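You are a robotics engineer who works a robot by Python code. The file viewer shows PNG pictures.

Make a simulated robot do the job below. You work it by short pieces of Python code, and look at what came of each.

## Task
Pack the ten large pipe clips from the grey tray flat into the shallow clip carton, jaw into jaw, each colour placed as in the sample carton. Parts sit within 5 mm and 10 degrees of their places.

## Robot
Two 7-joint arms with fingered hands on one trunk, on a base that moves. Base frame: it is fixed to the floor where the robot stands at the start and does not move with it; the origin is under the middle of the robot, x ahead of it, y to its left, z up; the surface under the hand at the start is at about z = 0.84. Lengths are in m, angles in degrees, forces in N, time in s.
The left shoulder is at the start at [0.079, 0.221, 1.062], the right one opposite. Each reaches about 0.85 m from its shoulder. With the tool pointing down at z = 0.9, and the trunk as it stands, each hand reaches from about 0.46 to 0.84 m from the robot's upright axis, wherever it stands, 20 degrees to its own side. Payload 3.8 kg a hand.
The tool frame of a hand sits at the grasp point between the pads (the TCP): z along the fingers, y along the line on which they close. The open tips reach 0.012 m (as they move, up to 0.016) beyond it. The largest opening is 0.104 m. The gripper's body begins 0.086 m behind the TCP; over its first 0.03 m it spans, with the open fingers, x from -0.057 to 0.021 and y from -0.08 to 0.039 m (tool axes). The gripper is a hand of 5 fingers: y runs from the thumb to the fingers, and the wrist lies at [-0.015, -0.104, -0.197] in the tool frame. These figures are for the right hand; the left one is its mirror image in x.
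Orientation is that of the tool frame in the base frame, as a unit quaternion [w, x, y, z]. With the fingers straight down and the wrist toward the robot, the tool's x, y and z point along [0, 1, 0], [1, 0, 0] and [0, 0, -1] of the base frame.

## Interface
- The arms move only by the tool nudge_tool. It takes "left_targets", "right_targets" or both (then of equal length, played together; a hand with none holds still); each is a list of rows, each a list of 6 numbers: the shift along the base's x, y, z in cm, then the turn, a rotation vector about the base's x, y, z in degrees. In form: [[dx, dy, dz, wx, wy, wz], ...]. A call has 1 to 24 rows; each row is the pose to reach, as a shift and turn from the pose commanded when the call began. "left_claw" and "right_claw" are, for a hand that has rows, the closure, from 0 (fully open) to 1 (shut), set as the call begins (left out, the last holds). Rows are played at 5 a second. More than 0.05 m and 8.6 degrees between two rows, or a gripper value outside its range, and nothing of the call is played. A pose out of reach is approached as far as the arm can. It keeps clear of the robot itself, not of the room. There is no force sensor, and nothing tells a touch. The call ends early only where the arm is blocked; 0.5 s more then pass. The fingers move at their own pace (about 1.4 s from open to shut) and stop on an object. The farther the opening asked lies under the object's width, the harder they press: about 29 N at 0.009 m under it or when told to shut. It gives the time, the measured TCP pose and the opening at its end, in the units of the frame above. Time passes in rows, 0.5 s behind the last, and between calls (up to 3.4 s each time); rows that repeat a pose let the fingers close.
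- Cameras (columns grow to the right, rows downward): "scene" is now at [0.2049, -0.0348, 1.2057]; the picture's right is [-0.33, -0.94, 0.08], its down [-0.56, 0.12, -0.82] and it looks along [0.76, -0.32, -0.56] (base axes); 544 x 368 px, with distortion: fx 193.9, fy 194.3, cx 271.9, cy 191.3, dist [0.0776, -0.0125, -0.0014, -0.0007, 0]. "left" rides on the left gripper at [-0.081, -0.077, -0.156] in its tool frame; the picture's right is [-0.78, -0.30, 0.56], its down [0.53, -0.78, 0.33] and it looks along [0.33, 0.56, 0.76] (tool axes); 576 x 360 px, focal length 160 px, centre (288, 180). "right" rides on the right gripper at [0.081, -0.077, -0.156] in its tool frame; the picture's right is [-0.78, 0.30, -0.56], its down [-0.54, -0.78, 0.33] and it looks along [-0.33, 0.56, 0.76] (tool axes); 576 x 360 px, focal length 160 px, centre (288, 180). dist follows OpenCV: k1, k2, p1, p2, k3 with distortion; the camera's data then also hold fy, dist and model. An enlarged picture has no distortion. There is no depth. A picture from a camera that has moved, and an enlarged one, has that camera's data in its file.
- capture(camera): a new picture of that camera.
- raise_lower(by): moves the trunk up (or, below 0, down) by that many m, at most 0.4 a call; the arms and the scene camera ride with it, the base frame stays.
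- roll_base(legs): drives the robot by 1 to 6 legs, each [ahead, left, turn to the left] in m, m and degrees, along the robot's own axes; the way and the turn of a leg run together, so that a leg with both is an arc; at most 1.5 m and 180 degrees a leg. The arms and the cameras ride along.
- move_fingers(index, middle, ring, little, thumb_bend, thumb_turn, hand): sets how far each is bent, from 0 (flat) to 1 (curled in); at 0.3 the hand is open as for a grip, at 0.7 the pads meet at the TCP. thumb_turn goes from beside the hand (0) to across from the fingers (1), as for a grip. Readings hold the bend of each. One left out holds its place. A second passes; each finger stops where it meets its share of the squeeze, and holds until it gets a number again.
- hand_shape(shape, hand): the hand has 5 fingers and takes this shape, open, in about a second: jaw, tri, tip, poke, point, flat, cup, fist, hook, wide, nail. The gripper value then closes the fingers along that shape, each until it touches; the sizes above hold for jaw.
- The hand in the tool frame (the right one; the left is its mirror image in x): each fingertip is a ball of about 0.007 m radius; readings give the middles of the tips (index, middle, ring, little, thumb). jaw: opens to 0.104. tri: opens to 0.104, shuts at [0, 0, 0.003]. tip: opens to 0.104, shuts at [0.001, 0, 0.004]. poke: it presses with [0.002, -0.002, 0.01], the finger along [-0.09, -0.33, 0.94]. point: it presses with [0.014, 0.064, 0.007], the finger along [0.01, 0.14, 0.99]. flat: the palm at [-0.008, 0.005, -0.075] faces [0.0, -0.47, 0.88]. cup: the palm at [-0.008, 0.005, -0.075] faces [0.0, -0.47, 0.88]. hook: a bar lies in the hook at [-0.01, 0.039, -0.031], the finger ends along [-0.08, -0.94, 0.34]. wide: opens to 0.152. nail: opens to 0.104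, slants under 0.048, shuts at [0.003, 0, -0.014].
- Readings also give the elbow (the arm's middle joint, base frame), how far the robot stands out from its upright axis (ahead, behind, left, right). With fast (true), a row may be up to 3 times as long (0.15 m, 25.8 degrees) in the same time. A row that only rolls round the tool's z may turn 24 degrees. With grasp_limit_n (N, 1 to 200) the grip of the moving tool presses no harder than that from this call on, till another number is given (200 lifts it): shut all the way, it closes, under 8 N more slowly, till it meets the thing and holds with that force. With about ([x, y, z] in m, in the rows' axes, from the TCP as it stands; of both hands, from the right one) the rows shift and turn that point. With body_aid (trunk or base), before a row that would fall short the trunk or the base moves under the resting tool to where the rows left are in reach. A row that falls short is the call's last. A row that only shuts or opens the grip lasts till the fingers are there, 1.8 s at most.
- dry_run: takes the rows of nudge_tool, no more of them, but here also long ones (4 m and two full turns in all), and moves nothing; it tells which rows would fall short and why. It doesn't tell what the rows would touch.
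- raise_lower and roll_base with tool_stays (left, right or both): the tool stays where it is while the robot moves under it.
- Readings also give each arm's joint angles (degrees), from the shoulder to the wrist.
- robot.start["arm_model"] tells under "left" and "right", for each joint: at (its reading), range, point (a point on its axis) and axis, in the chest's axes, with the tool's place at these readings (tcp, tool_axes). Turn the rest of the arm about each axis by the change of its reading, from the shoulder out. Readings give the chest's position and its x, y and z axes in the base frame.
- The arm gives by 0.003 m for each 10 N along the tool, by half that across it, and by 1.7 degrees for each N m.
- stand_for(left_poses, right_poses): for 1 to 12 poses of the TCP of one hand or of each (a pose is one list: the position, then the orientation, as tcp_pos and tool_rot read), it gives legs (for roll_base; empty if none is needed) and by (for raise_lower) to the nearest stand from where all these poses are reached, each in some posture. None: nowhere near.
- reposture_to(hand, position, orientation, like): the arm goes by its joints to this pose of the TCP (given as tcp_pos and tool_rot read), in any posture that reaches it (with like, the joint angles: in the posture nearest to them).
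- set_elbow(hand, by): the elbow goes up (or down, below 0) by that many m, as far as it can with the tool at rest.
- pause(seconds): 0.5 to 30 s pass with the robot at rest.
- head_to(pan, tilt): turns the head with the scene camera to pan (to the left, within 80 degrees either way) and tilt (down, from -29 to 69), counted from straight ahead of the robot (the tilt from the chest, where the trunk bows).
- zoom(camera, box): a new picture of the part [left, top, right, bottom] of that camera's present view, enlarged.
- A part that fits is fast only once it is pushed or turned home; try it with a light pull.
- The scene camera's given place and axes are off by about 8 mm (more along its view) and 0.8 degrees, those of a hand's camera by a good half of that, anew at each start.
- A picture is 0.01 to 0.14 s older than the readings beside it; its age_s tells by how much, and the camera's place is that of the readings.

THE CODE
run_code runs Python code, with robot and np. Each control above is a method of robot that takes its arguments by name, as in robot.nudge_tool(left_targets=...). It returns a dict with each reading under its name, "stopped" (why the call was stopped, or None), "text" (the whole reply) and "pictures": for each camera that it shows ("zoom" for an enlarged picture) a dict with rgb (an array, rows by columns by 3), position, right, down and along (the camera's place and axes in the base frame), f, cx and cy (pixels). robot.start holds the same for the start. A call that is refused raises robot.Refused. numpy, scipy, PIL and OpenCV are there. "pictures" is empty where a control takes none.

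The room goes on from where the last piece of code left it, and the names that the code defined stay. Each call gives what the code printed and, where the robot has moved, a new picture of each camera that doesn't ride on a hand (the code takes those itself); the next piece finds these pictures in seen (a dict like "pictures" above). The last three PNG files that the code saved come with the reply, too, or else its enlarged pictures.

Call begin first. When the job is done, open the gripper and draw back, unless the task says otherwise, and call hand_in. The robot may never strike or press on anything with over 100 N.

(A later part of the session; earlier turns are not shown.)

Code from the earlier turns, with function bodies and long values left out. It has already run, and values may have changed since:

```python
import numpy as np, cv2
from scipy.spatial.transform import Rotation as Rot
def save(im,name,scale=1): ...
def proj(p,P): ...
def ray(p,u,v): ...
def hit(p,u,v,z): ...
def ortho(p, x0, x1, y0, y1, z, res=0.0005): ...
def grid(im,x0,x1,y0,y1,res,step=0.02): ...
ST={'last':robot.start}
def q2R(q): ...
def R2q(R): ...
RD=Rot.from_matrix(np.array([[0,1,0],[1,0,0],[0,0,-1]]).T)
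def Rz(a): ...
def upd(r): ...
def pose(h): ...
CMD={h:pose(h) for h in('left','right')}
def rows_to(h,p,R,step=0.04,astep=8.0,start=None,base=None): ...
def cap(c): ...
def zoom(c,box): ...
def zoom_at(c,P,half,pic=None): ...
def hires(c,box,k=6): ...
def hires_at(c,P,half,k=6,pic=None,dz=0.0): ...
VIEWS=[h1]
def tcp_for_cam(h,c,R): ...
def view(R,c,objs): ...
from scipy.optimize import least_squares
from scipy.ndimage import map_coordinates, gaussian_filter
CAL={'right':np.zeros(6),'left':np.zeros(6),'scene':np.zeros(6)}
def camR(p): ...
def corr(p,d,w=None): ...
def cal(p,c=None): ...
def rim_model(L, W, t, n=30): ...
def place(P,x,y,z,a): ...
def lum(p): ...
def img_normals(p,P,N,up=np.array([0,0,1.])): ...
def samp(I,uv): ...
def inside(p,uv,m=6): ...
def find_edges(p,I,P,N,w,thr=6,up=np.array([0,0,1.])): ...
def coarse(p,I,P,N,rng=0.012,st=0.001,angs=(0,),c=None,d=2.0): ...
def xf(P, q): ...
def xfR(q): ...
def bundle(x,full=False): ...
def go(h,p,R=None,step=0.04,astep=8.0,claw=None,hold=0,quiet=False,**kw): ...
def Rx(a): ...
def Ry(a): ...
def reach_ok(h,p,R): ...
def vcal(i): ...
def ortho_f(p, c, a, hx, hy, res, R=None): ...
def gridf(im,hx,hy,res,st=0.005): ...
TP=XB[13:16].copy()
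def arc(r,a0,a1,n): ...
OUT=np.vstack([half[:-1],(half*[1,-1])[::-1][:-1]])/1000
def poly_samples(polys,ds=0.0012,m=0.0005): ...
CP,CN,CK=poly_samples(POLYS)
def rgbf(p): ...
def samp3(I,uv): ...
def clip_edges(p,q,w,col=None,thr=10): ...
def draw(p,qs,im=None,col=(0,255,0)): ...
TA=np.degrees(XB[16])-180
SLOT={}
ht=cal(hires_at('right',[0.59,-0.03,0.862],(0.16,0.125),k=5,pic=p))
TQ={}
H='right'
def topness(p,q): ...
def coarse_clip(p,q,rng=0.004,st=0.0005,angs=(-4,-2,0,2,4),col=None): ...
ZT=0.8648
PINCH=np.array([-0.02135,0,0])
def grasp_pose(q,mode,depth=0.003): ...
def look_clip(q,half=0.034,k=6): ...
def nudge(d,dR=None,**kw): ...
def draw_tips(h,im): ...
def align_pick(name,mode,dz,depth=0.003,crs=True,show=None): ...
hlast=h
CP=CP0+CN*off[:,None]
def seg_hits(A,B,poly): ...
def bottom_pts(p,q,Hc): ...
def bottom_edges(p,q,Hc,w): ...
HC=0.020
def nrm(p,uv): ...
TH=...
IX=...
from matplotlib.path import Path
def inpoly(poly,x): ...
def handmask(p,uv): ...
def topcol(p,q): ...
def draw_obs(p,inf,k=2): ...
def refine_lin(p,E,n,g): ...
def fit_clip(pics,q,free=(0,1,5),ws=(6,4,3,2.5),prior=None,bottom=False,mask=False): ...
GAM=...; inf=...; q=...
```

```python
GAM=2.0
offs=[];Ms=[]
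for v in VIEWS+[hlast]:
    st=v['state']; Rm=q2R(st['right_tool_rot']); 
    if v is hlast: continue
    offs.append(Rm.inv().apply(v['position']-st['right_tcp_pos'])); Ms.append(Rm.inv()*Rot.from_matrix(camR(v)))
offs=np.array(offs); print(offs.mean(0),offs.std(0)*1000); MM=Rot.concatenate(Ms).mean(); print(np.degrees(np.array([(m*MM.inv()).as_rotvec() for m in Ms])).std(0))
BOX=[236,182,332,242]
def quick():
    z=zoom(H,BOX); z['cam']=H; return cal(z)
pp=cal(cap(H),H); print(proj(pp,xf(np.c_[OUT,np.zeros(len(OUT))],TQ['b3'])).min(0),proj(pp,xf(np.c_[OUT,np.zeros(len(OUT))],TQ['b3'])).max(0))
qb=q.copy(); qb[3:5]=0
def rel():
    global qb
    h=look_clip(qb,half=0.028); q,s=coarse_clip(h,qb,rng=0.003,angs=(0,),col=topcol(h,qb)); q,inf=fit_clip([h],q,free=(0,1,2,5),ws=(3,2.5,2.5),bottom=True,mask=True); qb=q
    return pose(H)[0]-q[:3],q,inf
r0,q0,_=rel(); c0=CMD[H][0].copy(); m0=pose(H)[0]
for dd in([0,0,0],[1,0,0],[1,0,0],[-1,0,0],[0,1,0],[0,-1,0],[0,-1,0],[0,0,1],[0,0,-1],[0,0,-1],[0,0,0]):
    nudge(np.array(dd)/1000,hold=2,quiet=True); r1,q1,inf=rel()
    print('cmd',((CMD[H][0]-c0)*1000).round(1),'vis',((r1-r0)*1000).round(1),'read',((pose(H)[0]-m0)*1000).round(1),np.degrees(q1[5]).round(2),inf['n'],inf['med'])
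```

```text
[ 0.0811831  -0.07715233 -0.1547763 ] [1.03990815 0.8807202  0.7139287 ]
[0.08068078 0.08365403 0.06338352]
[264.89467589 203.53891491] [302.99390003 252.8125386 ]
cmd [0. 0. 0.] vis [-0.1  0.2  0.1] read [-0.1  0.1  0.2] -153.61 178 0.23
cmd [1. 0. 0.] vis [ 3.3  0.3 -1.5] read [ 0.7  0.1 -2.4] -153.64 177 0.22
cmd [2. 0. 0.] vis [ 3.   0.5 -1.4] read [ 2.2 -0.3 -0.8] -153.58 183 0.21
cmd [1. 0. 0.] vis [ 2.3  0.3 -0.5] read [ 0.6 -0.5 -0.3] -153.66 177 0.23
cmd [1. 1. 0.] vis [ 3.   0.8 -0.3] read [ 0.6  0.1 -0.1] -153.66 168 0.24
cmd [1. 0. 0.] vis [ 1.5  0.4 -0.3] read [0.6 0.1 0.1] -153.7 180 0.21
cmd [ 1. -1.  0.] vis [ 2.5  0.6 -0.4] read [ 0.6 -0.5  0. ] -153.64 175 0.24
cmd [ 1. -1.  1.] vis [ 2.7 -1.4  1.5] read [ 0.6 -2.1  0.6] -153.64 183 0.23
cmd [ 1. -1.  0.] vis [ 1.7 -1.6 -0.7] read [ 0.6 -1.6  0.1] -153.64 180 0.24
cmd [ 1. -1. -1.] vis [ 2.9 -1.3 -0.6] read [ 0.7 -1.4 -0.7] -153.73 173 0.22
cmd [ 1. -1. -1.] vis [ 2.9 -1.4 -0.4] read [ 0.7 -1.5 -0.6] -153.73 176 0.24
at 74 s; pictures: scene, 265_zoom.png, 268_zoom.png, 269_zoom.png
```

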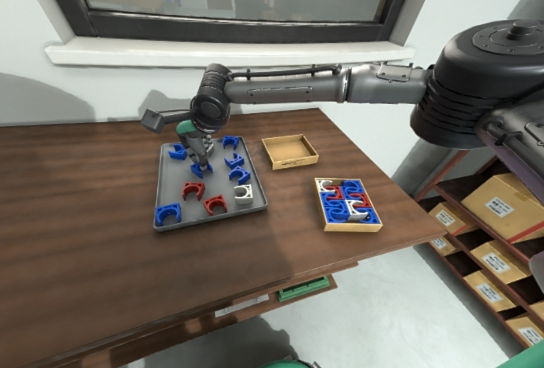

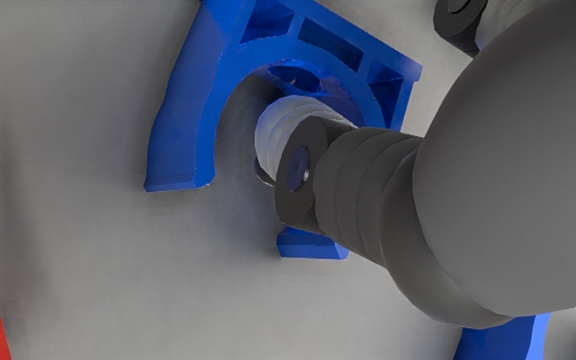

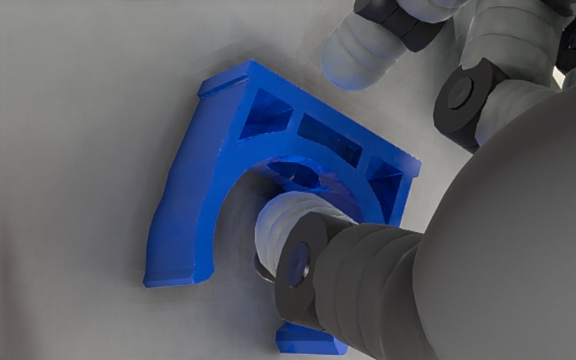

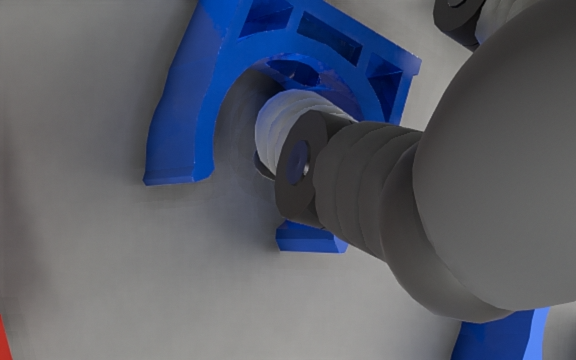

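```python
MOFF=np.array([0.0811,-0.0771,-0.1551])
def tool_of(h):
    # h is a calibrated picture: undo the calibration, then the nominal mount
    d=CAL['right']; M=camR(h)@Rot.from_rotvec(d[3:]).as_matrix().T; pos=h['position']-M@d[:3]
    R=Rot.from_matrix(M)*MM.inv(); return pos-R.apply(MOFF),R
def rel():
    global qb
    h=look_clip(qb,half=0.028); q,s=coarse_clip(h,qb,rng=0.003,angs=(0,),col=topcol(h,qb)); q,inf=fit_clip([h],q,free=(0,1,2,5),ws=(3,2.5,2.5),bottom=True,mask=True); qb=q
    return tool_of(h)[0]-q[:3],q,inf,h
r0,q0,_,_=rel(); c0=CMD[H][0].copy(); m0=pose(H)[0]
for dd in([-1,0,0],[-1,0,0],[1,0,0],[0,1,0],[0,1,0],[0,-1,0],[0,0,2],[0,0,-1],[0.5,0,0],[0,0.5,0],[0,0,0]):
    nudge(np.array(dd)/1000,hold=2,quiet=True); r1,q1,inf,h=rel()
    print('cmd',((CMD[H][0]-c0)*1000).round(1),'vis',((r1-r0)*1000).round(1),'read',((pose(H)[0]-m0)*1000).round(1),np.degrees(q1[5]).round(2),inf['n'],inf['med'])
save(h['rgb'],'a.png')
```

```text
cmd [-1.  0.  0.] vis [-0.8  0.6 -0.5] read [ 0.3 -0.1 -0.5] -153.59 174 0.21
cmd [-2.  0.  0.] vis [-1.7 -0.2  0. ] read [-2.1  0.  -1.4] -153.61 183 0.25
cmd [-1.  0.  0.] vis [-1.4 -0.1 -0.4] read [-1.8  0.1 -1.9] -153.64 178 0.27
cmd [-1.  1.  0.] vis [-0.7  1.3 -0.1] read [-0.9  0.8 -1.2] -153.64 175 0.23
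cmd [-1.  2.  0.] vis [-0.1  2.5  0.4] read [-0.3  3.4 -0.8] -153.67 171 0.23
cmd [-1.  1.  0.] vis [-0.3  1.7 -0.1] read [-1.2  2.5 -1.3] -153.63 170 0.23
cmd [-1.  1.  2.] vis [-0.9  1.1  1.8] read [-0.5  2.1  1. ] -153.6 178 0.23
cmd [-1.  1.  1.] vis [-0.4  1.   0.5] read [-0.6  1.8  1.2] -153.68 171 0.24
cmd [-0.5  1.   1. ] vis [-0.5  1.1  0.5] read [-0.7  1.9  1.2] -153.65 175 0.23
cmd [-0.5  1.5  1. ] vis [-0.5  1.   0.5] read [-0.7  1.8  1.2] -153.65 177 0.21
cmd [-0.5  1.5  1. ] vis [0.1 1.8 0.6] read [-0.4  1.9  0.1] -153.64 176 0.22
at 83 s; pictures: scene, a.png
```

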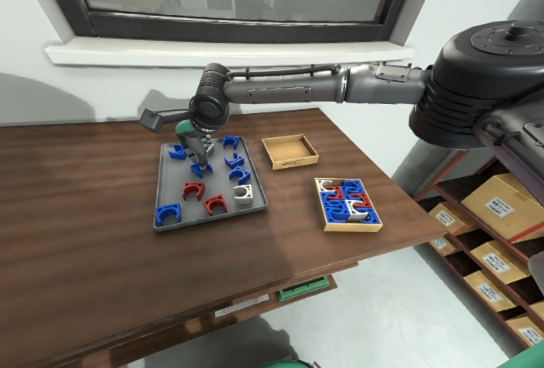

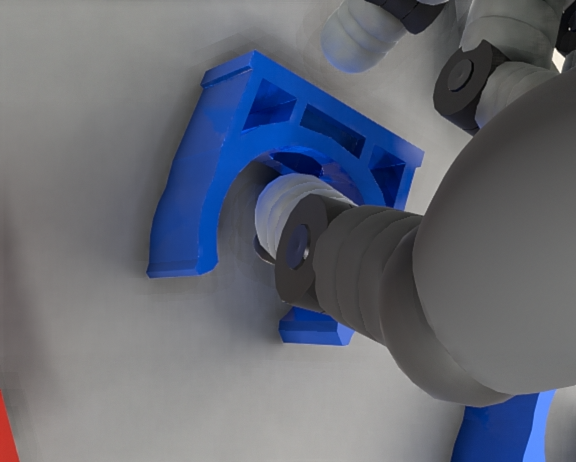

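```python
def align_pick(name,mode,dz,depth=0.003,crs=True,show=None):
    q=TQ[name].copy(); q[2]=ZT; q[3:5]=0; h=look_clip(q,half=0.032)
    if crs: q,s=coarse_clip(h,q,rng=0.004,col=topcol(h,q))
    q,inf=fit_clip([h],q,ws=(4,3),mask=True); q,inf=fit_clip([h],q,free=(0,1,2,5),ws=(3,2.5),bottom=True,mask=True)
    TQ[name]=q
    gp,gR,a=grasp_pose(q,mode,depth); gp[2]+=q[2]-ZT; pm,Rm=tool_of(h)
    d=gp+[0,0,dz]-pm; dR=gR*Rm.inv()
    print(name,'n',inf['n'],inf['med'],'q',q[:3].round(4),np.degrees(q[5]).round(1),'d mm',(d*1000).round(1),'dR',np.degrees(dR.as_rotvec()).round(1))
    if show: save(draw(h,[q]),show,1.5)
    return d,dR,h
def q_from(p,R):
    M=R.as_matrix(); z=M[:,2]; ax=np.cross([0,0,1],z); s=np.linalg.norm(ax); rv=ax/max(s,1e-12)*np.arctan2(s,z[2])
    Y=(Rot.from_rotvec(rv).inv()*R).as_rotvec(); return np.r_[p,rv[:2],Y[2]]
def qR(q): return Rot.from_matrix(xfR(q))
HELD={}
def set_held(h,q):
    pm,Rm=tool_of(h); HELD['p']=Rm.inv().apply(q[:3]-pm); HELD['R']=Rm.inv()*qR(q)
def held_q(h):
    pm,Rm=tool_of(h); return q_from(pm+Rm.apply(HELD['p']),Rm*HELD['R'])
def held_str():
    pin=HELD['p']+HELD['R'].apply(PINCH); M=HELD['R'].as_matrix()
    return 'pinch top in tool mm %s  yaw %.1f tilt x %.1f y %.1f'%((pin*1000).round(1),np.degrees(np.arctan2(M[1,0],M[0,0])),np.degrees(np.arcsin(M[0,2])),np.degrees(np.arcsin(M[1,2])))
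def fit_held(h,crs=False,ws=(5,3,2.5,2.5)):
    q=held_q(h)
    if crs: q,s=coarse_clip(h,q,rng=0.004,angs=(-8,-6,-4,-2,0,2,4,6,8),col=topcol(h,q))
    q,inf=fit_clip([h],q,free=range(6),ws=ws,bottom=True,mask=True,prior=np.array([.002,.002,.002,.1,.1,.1])); set_held(h,q)
    print('  held:',held_str(),'n',inf['n'],inf['med']); return q,inf
def look_held(show=None,crs=True):
    p=cal(cap(H),H); h=look_clip(held_q(p),half=0.03); q,inf=fit_held(h,crs)
    if show: save(draw(h,[q]),show,1.5)
    return h,q
d,dR,h=align_pick('b3','thumb',0.0); nudge(d,dR,hold=2)
d,dR,h=align_pick('b3','thumb',0.0); set_held(h,TQ['b3']); print(held_str())
r=nudge([0,0,0],claw=1,hold=6,grasp_limit_n=6); print(r['right_fingertips'])
h,q=look_held('a.png')
r=nudge([0,0,0.04],step=0.008,hold=1); print(r['right_fingertips'])
h,q=look_held('b.png')
s=cap('scene'); uv=proj(s,pose('right')[0]); save(zoom('scene',[uv[0]-45,uv[1]-30,uv[0]+45,uv[1]+31])['rgb'],'c.png',1.5)
```

```text
b3 n 179 0.25 q [ 0.6133 -0.0191  0.864 ] -153.6 d mm [ 0.  -0.8 -1.8] dR [-0.2 -0.3 -0.2]
right at [ 0.6329 -0.0102  0.8645] err mm [ 0.6 -1.1  0.8] deg [-0.   0.4 -0. ] w 0.0205 t 83.2
b3 n 169 0.21 q [ 0.6127 -0.0198  0.8645] -153.6 d mm [-0.1  0.5 -0.1] dR [0.  0.2 0.3]
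pinch top in tool mm [ 0.5 -0.3  0.6]  yaw -90.3 tilt x -0.1 y 0.1
right at [ 0.6329 -0.0101  0.8645] err mm [ 0.6 -1.   0.8] deg [-0.   0.4 -0. ] w 0.0063 t 85.4
[[0.0019, 0.0102, 0.0039], [-0.0097, -0.0029, -0.0573], [-0.0249, -0.006, -0.0649], [-0.0367, -0.0074, -0.0696], [0.0, -0.0112, 0.0035]]
  held: pinch top in tool mm [ 0.9  0.2 -0.1]  yaw -93.6 tilt x -0.6 y 2.8 n 144 0.22
right at [ 0.6314 -0.0093  0.9037] err mm [-0.9 -0.2  0. ] deg [-0.   0.4 -0. ] w 0.0001 t 87.3
[[0.0021, 0.0039, 0.0046], [-0.0088, -0.0027, -0.0503], [-0.0248, -0.0073, -0.0571], [-0.0362, -0.0079, -0.0637], [-0.0001, -0.0058, 0.0036]]
  held: pinch top in tool mm [ 2.6  1.  -1.1]  yaw -91.7 tilt x -0.0 y -1.4 n 12 0.07
at 87 s; pictures: scene, a.png, b.png, c.png
```

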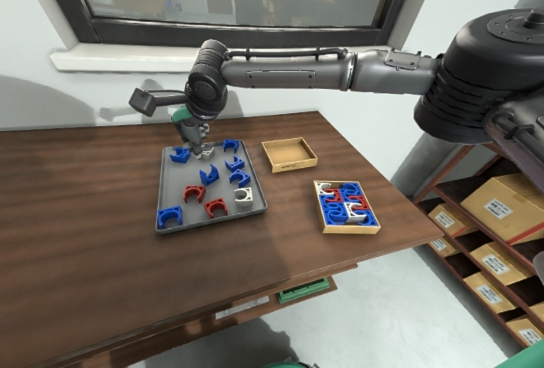

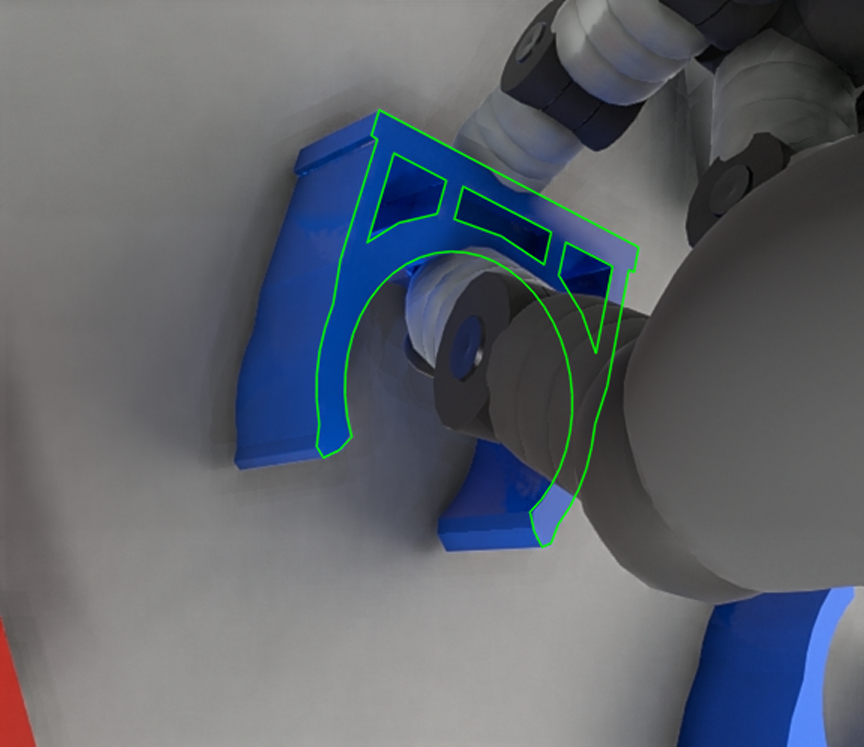

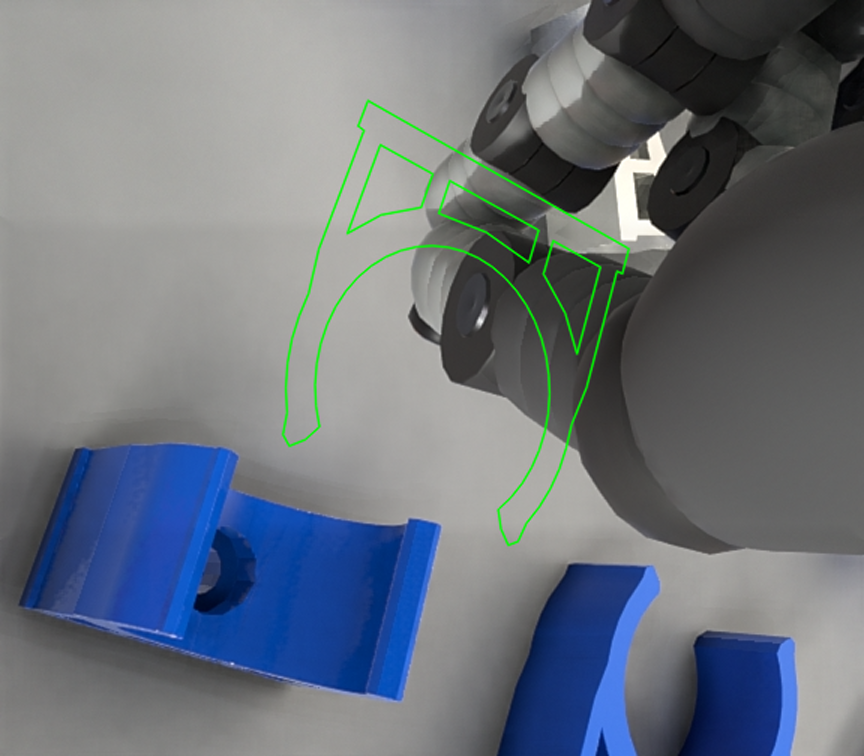

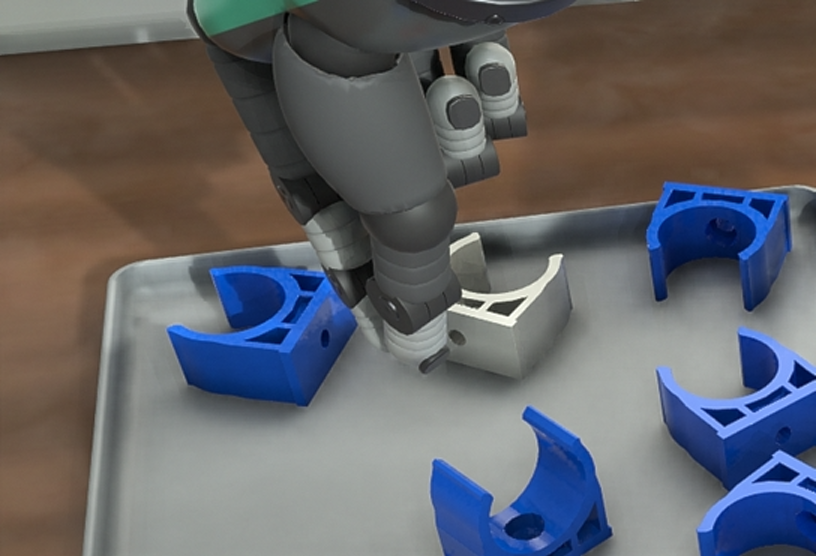

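```python
def approach(name,mode,depth,claw=0.78,zsafe=0.925):
    gp,gR,a=grasp_pose(TQ[name],mode,depth)
    p,R=CMD[H]
    if p[2]<zsafe-0.002: go(H,[p[0],p[1],zsafe],step=0.02,quiet=True)
    go(H,[gp[0],gp[1],zsafe],gR,claw=claw,quiet=True)
    go(H,gp+[0,0,0.022],gR,step=0.02,hold=2,quiet=True)
    d,dR,h=align_pick(name,mode,0.022,depth)
    nudge(d,dR,quiet=True) if np.linalg.norm(d[:2])>0.002 and False else None
    p,R=CMD[H]; 
    if np.linalg.norm(d[:2])>0.002: nudge(d,dR,quiet=True); nudge([0,0,-0.022],step=0.008,hold=2,quiet=True)
    else: nudge(d+[0,0,-0.022],dR,step=0.008,hold=2,quiet=True)
    d,dR,h=align_pick(name,mode,0.0,depth)
    if np.linalg.norm(d)>0.0007:
        nudge(d,dR,hold=2,quiet=True); d,dR,h=align_pick(name,mode,0.0,depth)
    set_held(h,TQ[name]); print('  before:',held_str())
def tips(): 
    r=ST['last']; f=np.array(r[H+'_fingertips']); return 'w %.4f idx %s mid %s th %s'%(r[H+'_grip_width'],(f[0]*1000).round(1),(f[1]*1000).round(1),(f[4]*1000).round(1))
nudge([0,0,0.02],claw=0.78,quiet=True)
approach('r1','thumb',0.005)
r=nudge([0,0,0],claw=1,hold=6,grasp_limit_n=2,quiet=True); print(tips(),r['clock'])
h,q=look_held('a.png')
upd(robot.pause(seconds=2)); print(tips()); h,q=look_held('b.png')
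```

```text
r1 n 189 0.21 q [0.5396 0.014  0.8634] 160.8 d mm [ 0.6 -0.1 -2.2] dR [-0.1 -0.6  0.1]
r1 n 190 0.26 q [0.5388 0.0143 0.8642] 160.7 d mm [-0.2  0.6  0.3] dR [ 0.1 -0.1  0. ]
  before: pinch top in tool mm [ 0.5 -0.8 -1.8]  yaw -90.0 tilt x -0.1 y -0.1
w 0.0047 idx [0.8 9.5 5.4] mid [ -9.4  -3.3 -49.7] th [  0.1 -12.6   3.1] 94.4
  held: pinch top in tool mm [ 0.3 -0.6 -1.8]  yaw -90.6 tilt x -0.3 y 0.2 n 164 0.24
w 0.0047 idx [0.8 9.5 5.4] mid [ -9.4  -3.3 -49.7] th [  0.1 -12.6   3.1]
  held: pinch top in tool mm [ 0.3 -0.6 -1.8]  yaw -90.6 tilt x -0.2 y 0.2 n 163 0.24
at 96 s; pictures: scene, a.png, b.png
```

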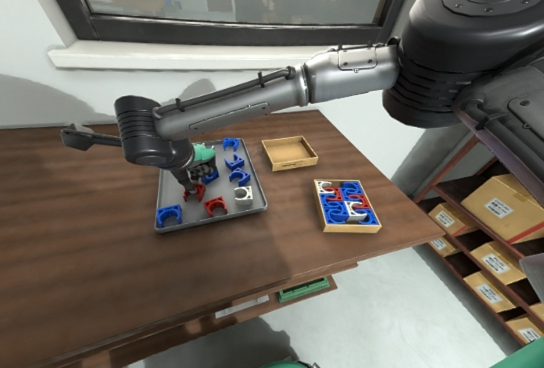

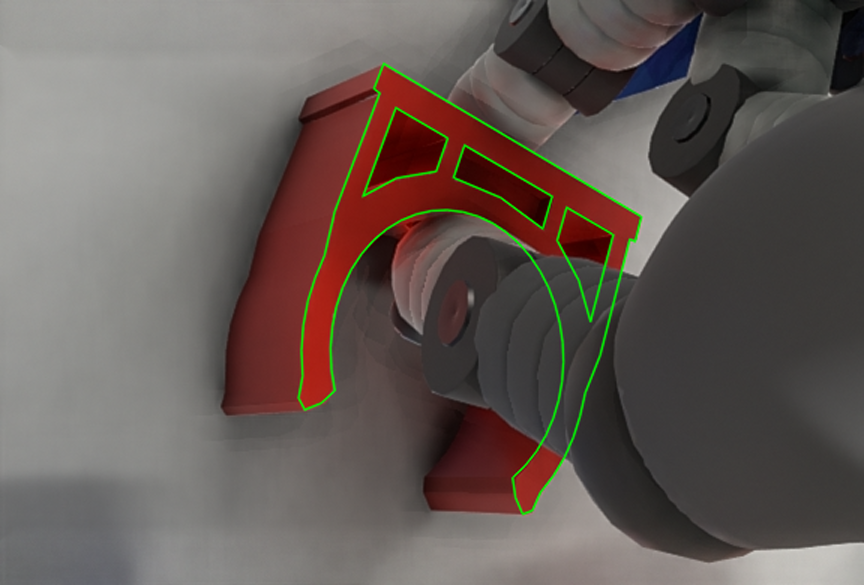

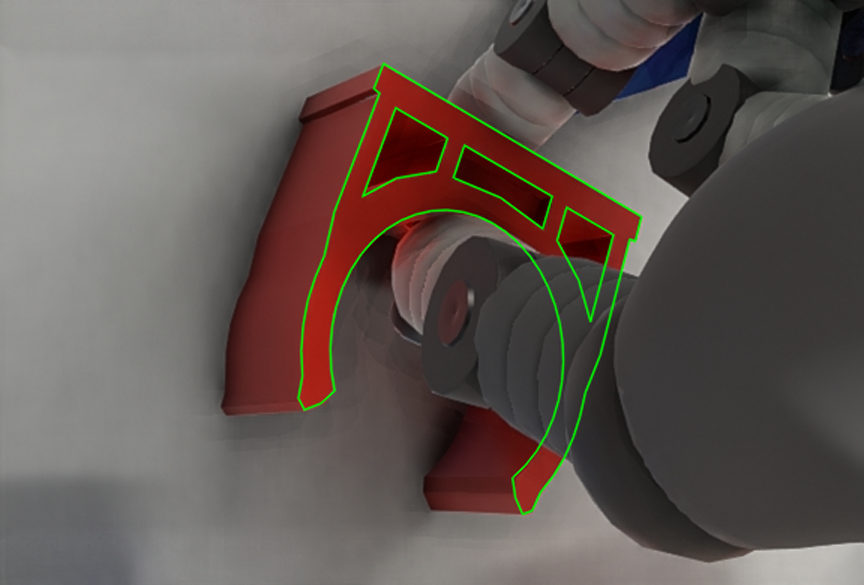

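```python
r=nudge([0,0,0.003],quiet=True); print(tips(),r['clock'])
h,q=look_held('a.png'); print(q[:3])
if abs(np.degrees(q[3:5])).max()<4:
    upd(robot.pause(seconds=2)); print(tips()); h,q=look_held('b.png'); print(q[:3])
```

```text
w 0.0046 idx [0.8 9.5 5.4] mid [ -9.4  -3.3 -49.7] th [  0.1 -12.6   3.1] 96.9
  held: pinch top in tool mm [ 0.  -0.2 -1.2]  yaw -90.9 tilt x 0.6 y 2.1 n 163 0.22
[0.54019808 0.01291539 0.86640847]
w 0.0046 idx [0.8 9.5 5.4] mid [ -9.4  -3.3 -49.7] th [  0.1 -12.6   3.1]
  held: pinch top in tool mm [ 0.  -0.2 -1.2]  yaw -90.9 tilt x 0.6 y 2.2 n 163 0.22
[0.5402134  0.01306998 0.86648987]
at 99 s; pictures: scene, a.png, b.png
```

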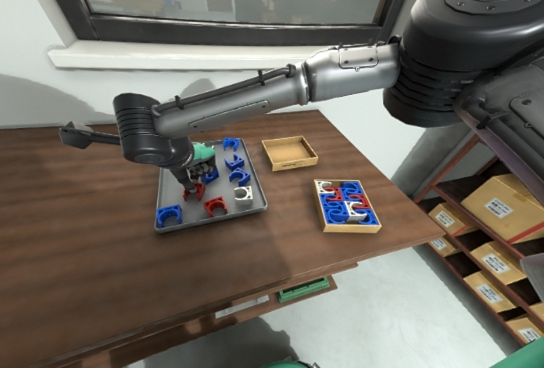

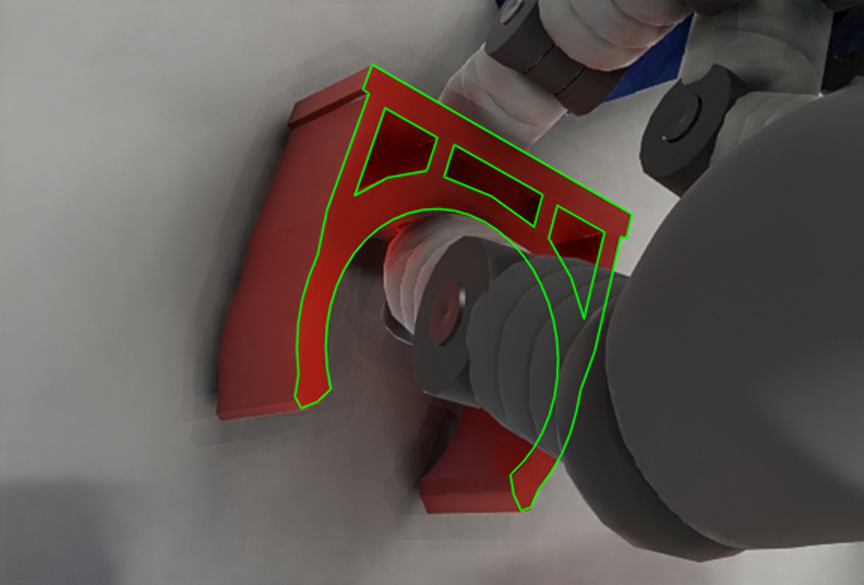

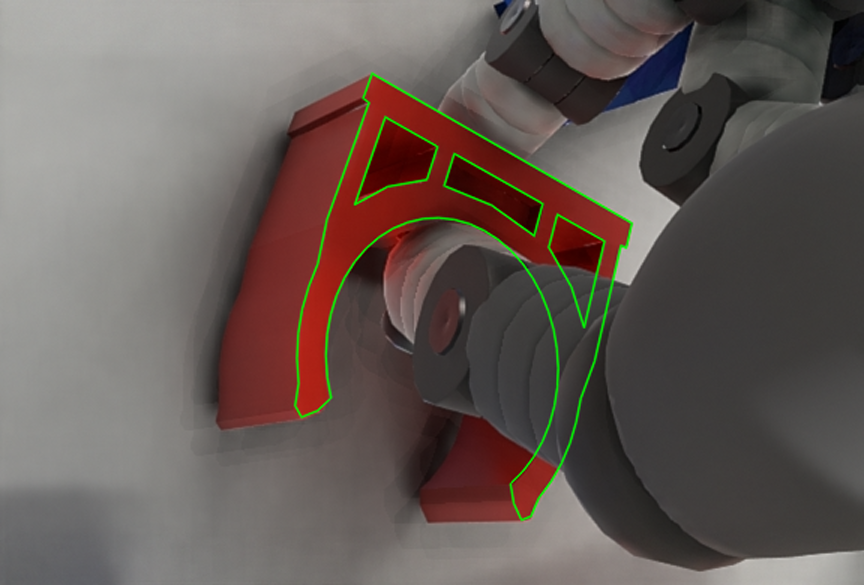

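```python
for dz in(0.002,0.003,0.008):
    r=nudge([0,0,dz],quiet=True); print(tips(),r['clock'])
    h,q=look_held('a.png'); print(q[:3])
    if abs(np.degrees(q[3:5])).max()>5: break
else:
    upd(robot.pause(seconds=3)); print(tips()); h,q=look_held('b.png'); print(q[:3])
```

```text
w 0.0046 idx [0.8 9.5 5.4] mid [ -9.4  -3.3 -49.7] th [  0.1 -12.6   3.1] 99.5
  held: pinch top in tool mm [ 0.1 -0.3 -1.3]  yaw -91.0 tilt x 0.4 y 2.1 n 165 0.21
[0.54010601 0.01478448 0.86918372]
w 0.0046 idx [0.8 9.5 5.4] mid [ -9.4  -3.3 -49.7] th [  0.1 -12.6   3.1] 100.2
  held: pinch top in tool mm [ 0.1 -0.3 -1.4]  yaw -91.0 tilt x 0.4 y 2.1 n 166 0.17
[0.53864612 0.01428422 0.87190315]
w 0.0046 idx [0.8 9.5 5.4] mid [ -9.4  -3.3 -49.7] th [  0.1 -12.6   3.1] 100.7
  held: pinch top in tool mm [ 0.2 -0.3 -1.4]  yaw -91.0 tilt x 0.4 y 2.2 n 170 0.25
[0.53768429 0.01500469 0.88033311]
w 0.0046 idx [0.8 9.5 5.4] mid [ -9.4  -3.3 -49.7] th [  0.1 -12.6   3.1]
  held: pinch top in tool mm [ 0.2 -0.3 -1.4]  yaw -91.0 tilt x 0.4 y 2.2 n 169 0.24
[0.53794891 0.01481595 0.88006203]
at 104 s; pictures: scene, a.png, b.png
```

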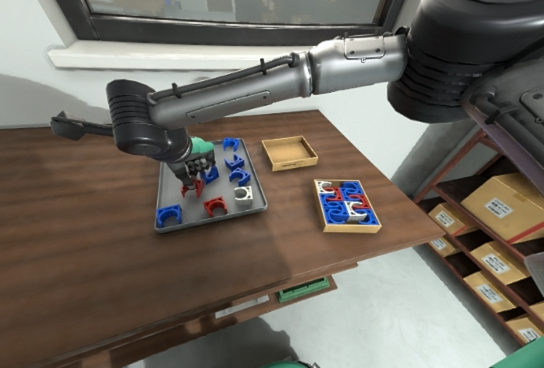

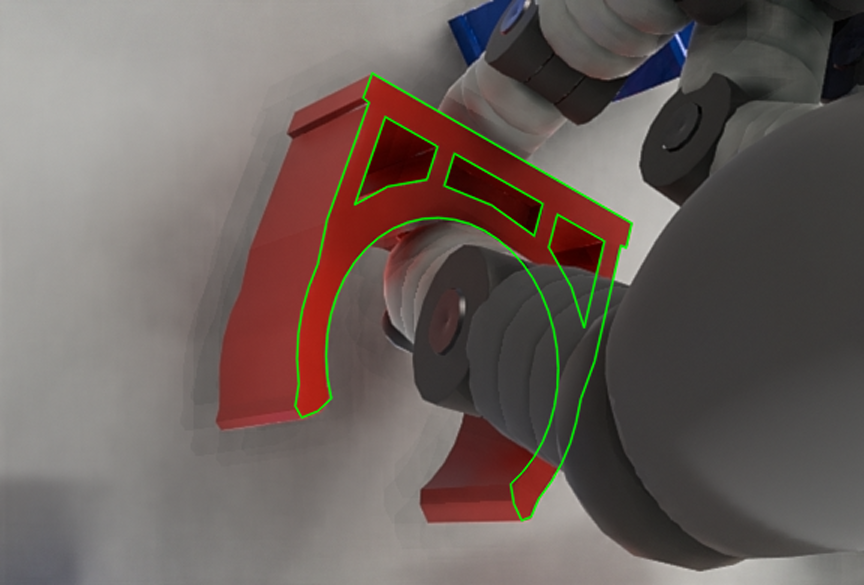

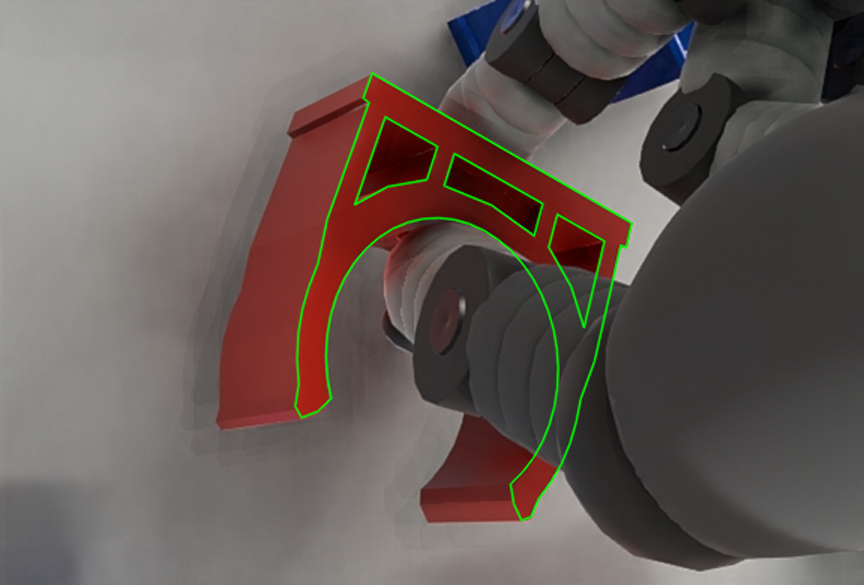

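```python
nudge([0,0,0.035],step=0.01,quiet=True)
def yaw_range(p):
    out=[]
    for sg in(1,-1):
        best=0
        for a in(45,60,75,90,105,120,135,150,165,178):
            R0=Rz(0)*RD
            rows=rows_to(H,p,R0,0.1,25); rows+=rows_to(H,p,Rz(sg*a)*RD,0.1,15,start=(np.array(p),R0))
            if robot.dry_run(right_targets=[[float(x) for x in r] for r in rows])['text'].startswith('every row is in reach'): best=a
            else: break
        out.append(sg*best)
    return out
for p in([0.55,0.02,0.865],[0.60,0.04,0.865],[0.71,0.04,0.865],[0.71,-0.04,0.865],[0.50,-0.10,0.865],[0.58,-0.10,0.865],[0.64,-0.27,0.88]): print(p,yaw_range(p))
p=cal(cap(H),H); save(p['rgb'],'a.png',1.5)
```

```text
[0.55, 0.02, 0.865] [150, -120]
[0.6, 0.04, 0.865] [120, -75]
[0.71, 0.04, 0.865] [60, 0]
[0.71, -0.04, 0.865] [75, -60]
[0.5, -0.1, 0.865] [150, -120]
[0.58, -0.1, 0.865] [150, -150]
[0.64, -0.27, 0.88] [105, -120]
at 105 s; pictures: scene, a.png
```

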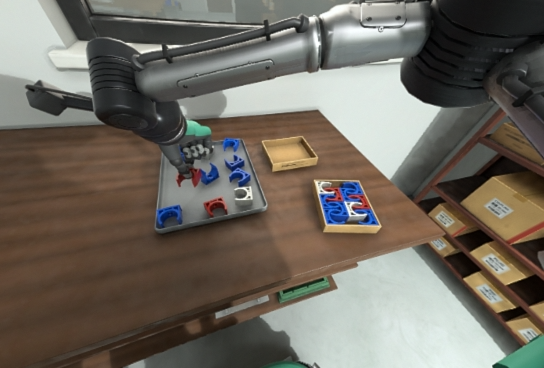

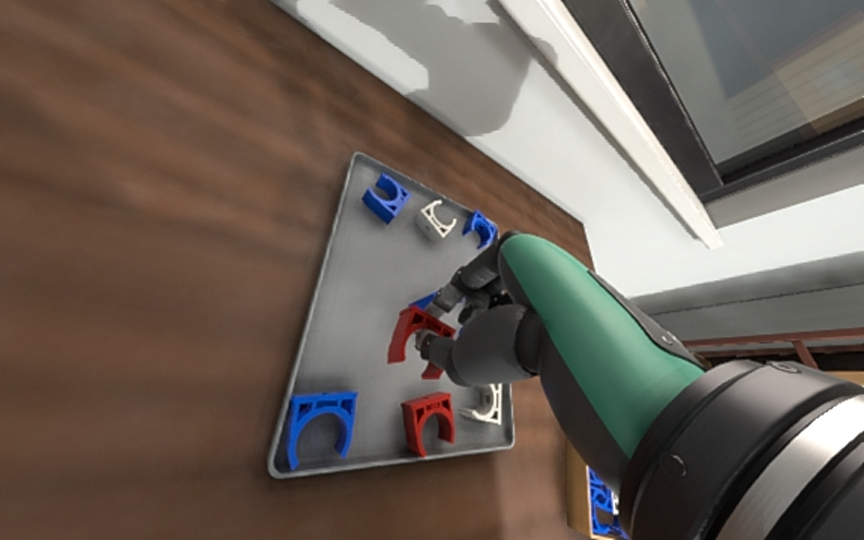

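```python
def tool_for(q):
    R=qR(q)*HELD['R'].inv(); return q[:3]-R.apply(HELD['p']),R
OFFS=[]
def note_off(h):
    pm,Rm=tool_of(h); OFFS.append(np.r_[pm-CMD[H][0],(Rm*CMD[H][1].inv()).as_rotvec()])
def cmd_for(p,R,n=8):
    o=np.mean(OFFS[-n:],0); return p-o[:3],Rot.from_rotvec(o[3:]).inv()*R
def set_down(name,x,y,a,zc=0.035):
    q=np.array([x,y,ZT+zc,0,0,np.radians(a)]); p,R=tool_for(q)
    go(H,[p[0],p[1],max(p[2],CMD[H][0][2])],R,step=0.03,astep=7,quiet=True)
    h,qq=look_held(); note_off(h)
    for dz in(0.012,0.004):
        q[2]=ZT+dz; p,R=tool_for(q); go(H,*cmd_for(p,R),step=0.012,hold=1,quiet=True); h=cal(cap(H),H); note_off(h)
    h,qq=look_held(); note_off(h); print('z above',((qq[2]-ZT)*1000).round(1))
    q[2]=ZT+0.0005; p,R=tool_for(q); go(H,*cmd_for(p,R),step=0.004,hold=1,quiet=True)
    h,qq=look_held(); print('z above',((qq[2]-ZT)*1000).round(1))
    nudge([0,0,0],claw=0.78,hold=3,quiet=True); print(tips())
    nudge([0,0,0.025],step=0.008,quiet=True)
    qq[3:5]=0; qq[2]=ZT; h=look_clip(qq); q2,s=coarse_clip(h,qq,col=topcol(h,qq)); q2,inf=fit_clip([h],q2,free=(0,1,2,5),ws=(4,3,2.5),mask=True,bottom=True)
    TQ[name]=q2; print(name,'now',q2[:3].round(4),np.degrees(q2[5]).round(1),inf['n'],'shift mm',((q2-qq)[:2]*1000).round(1),np.degrees(q2[5]-qq[5]).round(1)); save(draw(h,[q2]),'a.png')
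set_down('r1',0.545,0.035,105)
print(np.round(np.array(OFFS)*[1000,1000,1000,57.3,57.3,57.3],1))
```

```text
held: pinch top in tool mm [ 0.1 -0.2 -1.3]  yaw -91.2 tilt x 0.2 y 2.6 n 175 0.29
  held: pinch top in tool mm [ 0.2 -0.2 -1.3]  yaw -91.1 tilt x 0.4 y 2.4 n 169 0.24
z above 4.2
  held: pinch top in tool mm [ 0.3 -0.3 -1.5]  yaw -91.1 tilt x 0.4 y 2.6 n 167 0.23
z above 0.9
w 0.0241 idx [-0.3 17.9  4.3] mid [ -8.1  -2.7 -48.3] th [ -0.2 -18.8   1.9]
r1 now [0.5442 0.0346 0.8635] 104.8 185 shift mm [-1.2 -0.6] 0.3
[[-0.6 -1.8  0.   0.4  0.3 -0.1]
 [-1.7  0.4  0.4  0.7  0.2  0.1]
 [-0.7 -0.1  0.6  0.4  0.3  0.3]
 [-0.7 -0.1  0.6  0.4  0.3  0.3]]
at 113 s; pictures: scene, a.png
```

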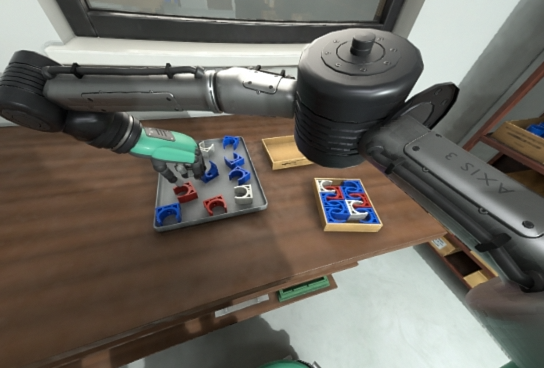

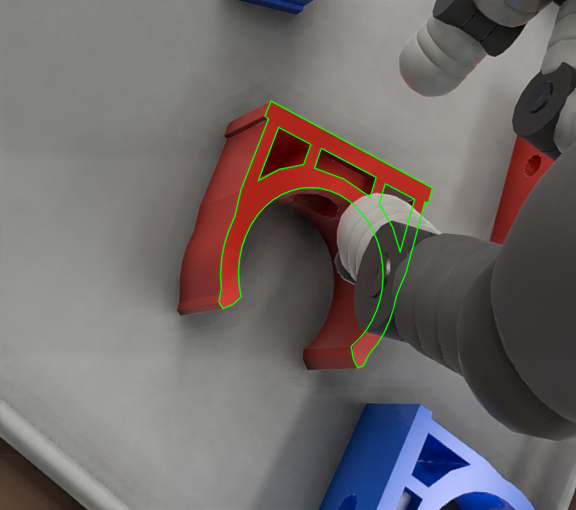

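```python
def pick(name,mode,depth=0.004,F=2):
    approach(name,mode,depth)
    r=nudge([0,0,0],claw=1,hold=6,grasp_limit_n=F,quiet=True); print(tips())
    h,q=look_held('a.png')
    if abs(np.degrees(q[3:5])).max()>3: print('TILT on closing'); return False
    nudge([0,0,0.003],quiet=True); h,q=look_held('a.png')
    if abs(np.degrees(q[3:5])).max()>5: print('TILT'); return False
    nudge([0,0,0.004],quiet=True); h,q=look_held('a.png')
    if abs(np.degrees(q[3:5])).max()>5.5: print('TILT'); return False
    nudge([0,0,0.04],step=0.008,quiet=True); h,q=look_held('a.png'); note_off(h); print(tips())
    return True
ok=pick('b6','thumb')
```

```text
b6 n 173 0.26 q [0.4836 0.0598 0.8636] -176.5 d mm [ 0.2  0.3 -0.9] dR [ 0.1 -0.4  0.3]
b6 n 176 0.27 q [0.4843 0.0619 0.8637] -176.6 d mm [ 0.5 -0.5 -0.7] dR [ 0.1  0.1 -0.3]
b6 n 178 0.26 q [0.4841 0.0604 0.863 ] -176.5 d mm [-0.4  0.5 -0.3] dR [-0.3  0.1  0.3]
  before: pinch top in tool mm [ 0.5 -0.8 -0.2]  yaw -90.3 tilt x 0.3 y 0.1
w 0.0040 idx [0.6 8.2 5.2] mid [ -8.3  -4.3 -49.3] th [  0.  -14.3   3.5]
  held: pinch top in tool mm [ 0.7 -1.5  0. ]  yaw -91.5 tilt x 0.3 y 1.4 n 151 0.22
  held: pinch top in tool mm [ 0.7 -1.3  0.4]  yaw -91.8 tilt x 0.4 y 2.4 n 152 0.26
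  held: pinch top in tool mm [ 0.7 -1.3  0.3]  yaw -91.8 tilt x 0.6 y 2.4 n 136 0.2
  held: pinch top in tool mm [ 0.7 -1.3  0.4]  yaw -91.8 tilt x 0.7 y 2.3 n 154 0.16
w 0.0040 idx [0.6 9.  5.4] mid [ -8.3  -4.3 -49.3] th [  0.  -14.3   3.5]
at 125 s; pictures: scene, a.png
```

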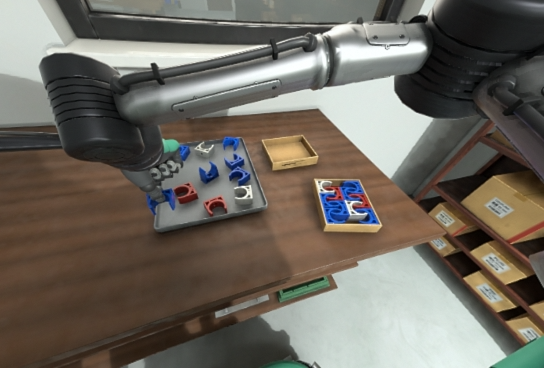

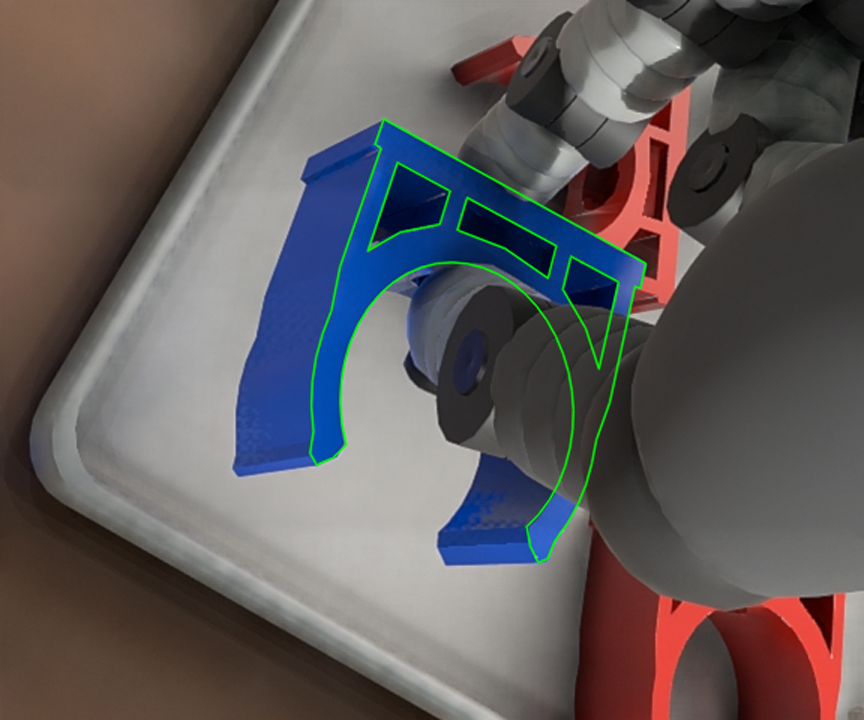

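```python
CQ=np.array([TP[0],TP[1],TP[2],0,0,np.radians(TA)])
RP,RN=rim_model(0.1368,0.1158,0.00307,n=44)
ZC=-0.0014
PLACED={}
HB=(np.array([[498,228],[545,232],[595,262],[705,358],[790,352],[900,370],[900,560],[612,560],[612,490],[552,436],[530,392],[495,392],[452,380],[450,330],[470,262]])/1.5-[288,180])/159.5
def handmask(p,uv):
    if p.get('cam')!='right' or p.get('nomask'): return np.zeros(len(uv),bool)
    x=nrm(p,uv); return inpoly(TH,x)|inpoly(IX,x)|inpoly(HB,x)
def c2w(cq,l):  # l = u,v,z,rx,ry,yaw in the carton frame
    return q_from(xf(np.array([l[:3]]),cq)[0],qR(cq)*qR(np.array(l)))
def w2c(cq,q): return q_from(qR(cq).inv().apply(q[:3]-cq[:3]),qR(cq).inv()*qR(q))
def slot_l(s,du=0,dv=0,dz=0,da=0):
    u,v,a=SLOT[s]; return np.array([u+du,v+dv,ZC+dz,0,0,np.radians(a+da)])
def hull_mask(p,q,uv):
    P=np.vstack([np.c_[OUT*1.06,np.full(len(OUT),z)] for z in(0.001,-HC)]); hu=cv2.convexHull(proj(p,xf(P,q)).astype(np.float32))[:,0]
    return inpoly(hu/1000,uv/1000)
def fit_carton(h,qh=None,crs=True):
    global CQ
    q=CQ.copy(); q[3:5]=0; I=lum(h); z0=TP[2]
    def vis(uv): return ~handmask(h,uv)&(~hull_mask(h,qh,uv) if qh is not None else True)
    if crs:
        q[2]=z0; m=vis(proj(h,xf(RP,q))); s,D,a=coarse(h,gaussian_filter(I,1.0),xf(RP[m],q),RN[m]@xfR(q).T,0.004,0.0005,(-1,0,1),c=q[:3].copy(),d=2); q[:3]+=D; q[5]+=np.radians(a)
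    for w in(5,3,2.5):
        E,n,ok=find_edges(h,I,xf(RP,q),RN@xfR(q).T,w); ok&=vis(E); E[ok]=refine_lin(h,E[ok],n[ok],GAM)
        f=lambda x:np.r_[((proj(h,xf(RP[ok],x))-E[ok])*n[ok]).sum(1),x[3:5]/0.003*0.3,(x[2]-z0)/0.001*0.3]
        r=least_squares(f,q,loss='cauchy',f_scale=max(0.4,w/6),x_scale=[1e-3]*3+[1e-2]*3); q=r.x
    CQ=q; return q,dict(n=int((abs(r.fun)<1).sum()),med=round(float(np.median(abs(r.fun))),2))
def draw_rim(h,q,im):
    for L,W in((0.1368,0.1158),(0.1307,0.1097)):
        uv=proj(h,xf(np.array([[L,W,0],[-L,W,0],[-L,-W,0],[L,-W,0]])/2,q)); cv2.polylines(im,[(uv*16).astype(np.int32)],True,(255,0,255),1,cv2.LINE_AA,4)
    return im
def lstr(l): return 'u %.2f v %.2f dz %.2f tilt %.1f %.1f yaw %.2f'%(l[0]*1000,l[1]*1000,(l[2]-ZC)*1000,*np.degrees(l[3:]))
def look_carton(held=True,show='a.png',k=6):
    p=cal(cap(H),H); pts=proj(p,xf(np.array([[a*0.073,b*0.063,z] for a in(-1,1) for b in(-1,1) for z in(0,-0.005)]),CQ))
    if held: pts=np.vstack([pts,proj(p,xf(np.c_[OUT*1.2,np.zeros(len(OUT))],held_q(p)))])
    lo,hi=pts.min(0),pts.max(0); h=cal(hires(H,[*lo,*hi],k)); qh=None; l=None
    if held: qh,inf=fit_held(h)
    cq,inf=fit_carton(h,qh); print('  carton',cq[:3].round(4),np.degrees(cq[3:]).round(2),inf)
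    if held: l=w2c(cq,qh); print('  clip in carton:',lstr(l))
    if show:
        im=draw(h,[c2w(cq,x) for x in PLACED.values()],col=(255,255,0))
        if held: im=draw(h,[qh],im)
        save(draw_rim(h,cq,im),show)
    return h,qh,l
def servo(h,qh,l_des,step=0.008,hold=2):
    qd=c2w(CQ,l_des); pm,Rm=tool_of(h); p,R=tool_for(qd); d=p-pm; dR=R*Rm.inv()
    print('  move mm',(d*1000).round(1),np.degrees(dR.as_rotvec()).round(1)); return nudge(d,dR,step=step,hold=hold,quiet=True)
def carry(l):
    p,R=cmd_for(*tool_for(c2w(CQ,l))); z=max(p[2],0.915)
    if CMD[H][0][2]<z-0.003: nudge([0,0,z-CMD[H][0][2]],step=0.012,quiet=True)
    go(H,[p[0],p[1],z],R,step=0.025,astep=6,quiet=True); go(H,p,R,step=0.012,hold=2,quiet=True)
carry(slot_l('F0',du=0.0015,dv=-0.0015,dz=0.028))
h,qh,l=look_carton(); note_off(h)
```

```text
held: pinch top in tool mm [ 0.9 -1.3  0.3]  yaw -91.8 tilt x 0.6 y 2.5 n 148 0.14
  carton [ 0.6396 -0.2675  0.8639] [ -1.02  -0.23 -92.03] {'n': 231, 'med': 0.18}
  clip in carton: u -41.85 v 26.77 dz 31.29 tilt -0.8 0.6 yaw -90.19
at 130 s; pictures: scene, a.png
```

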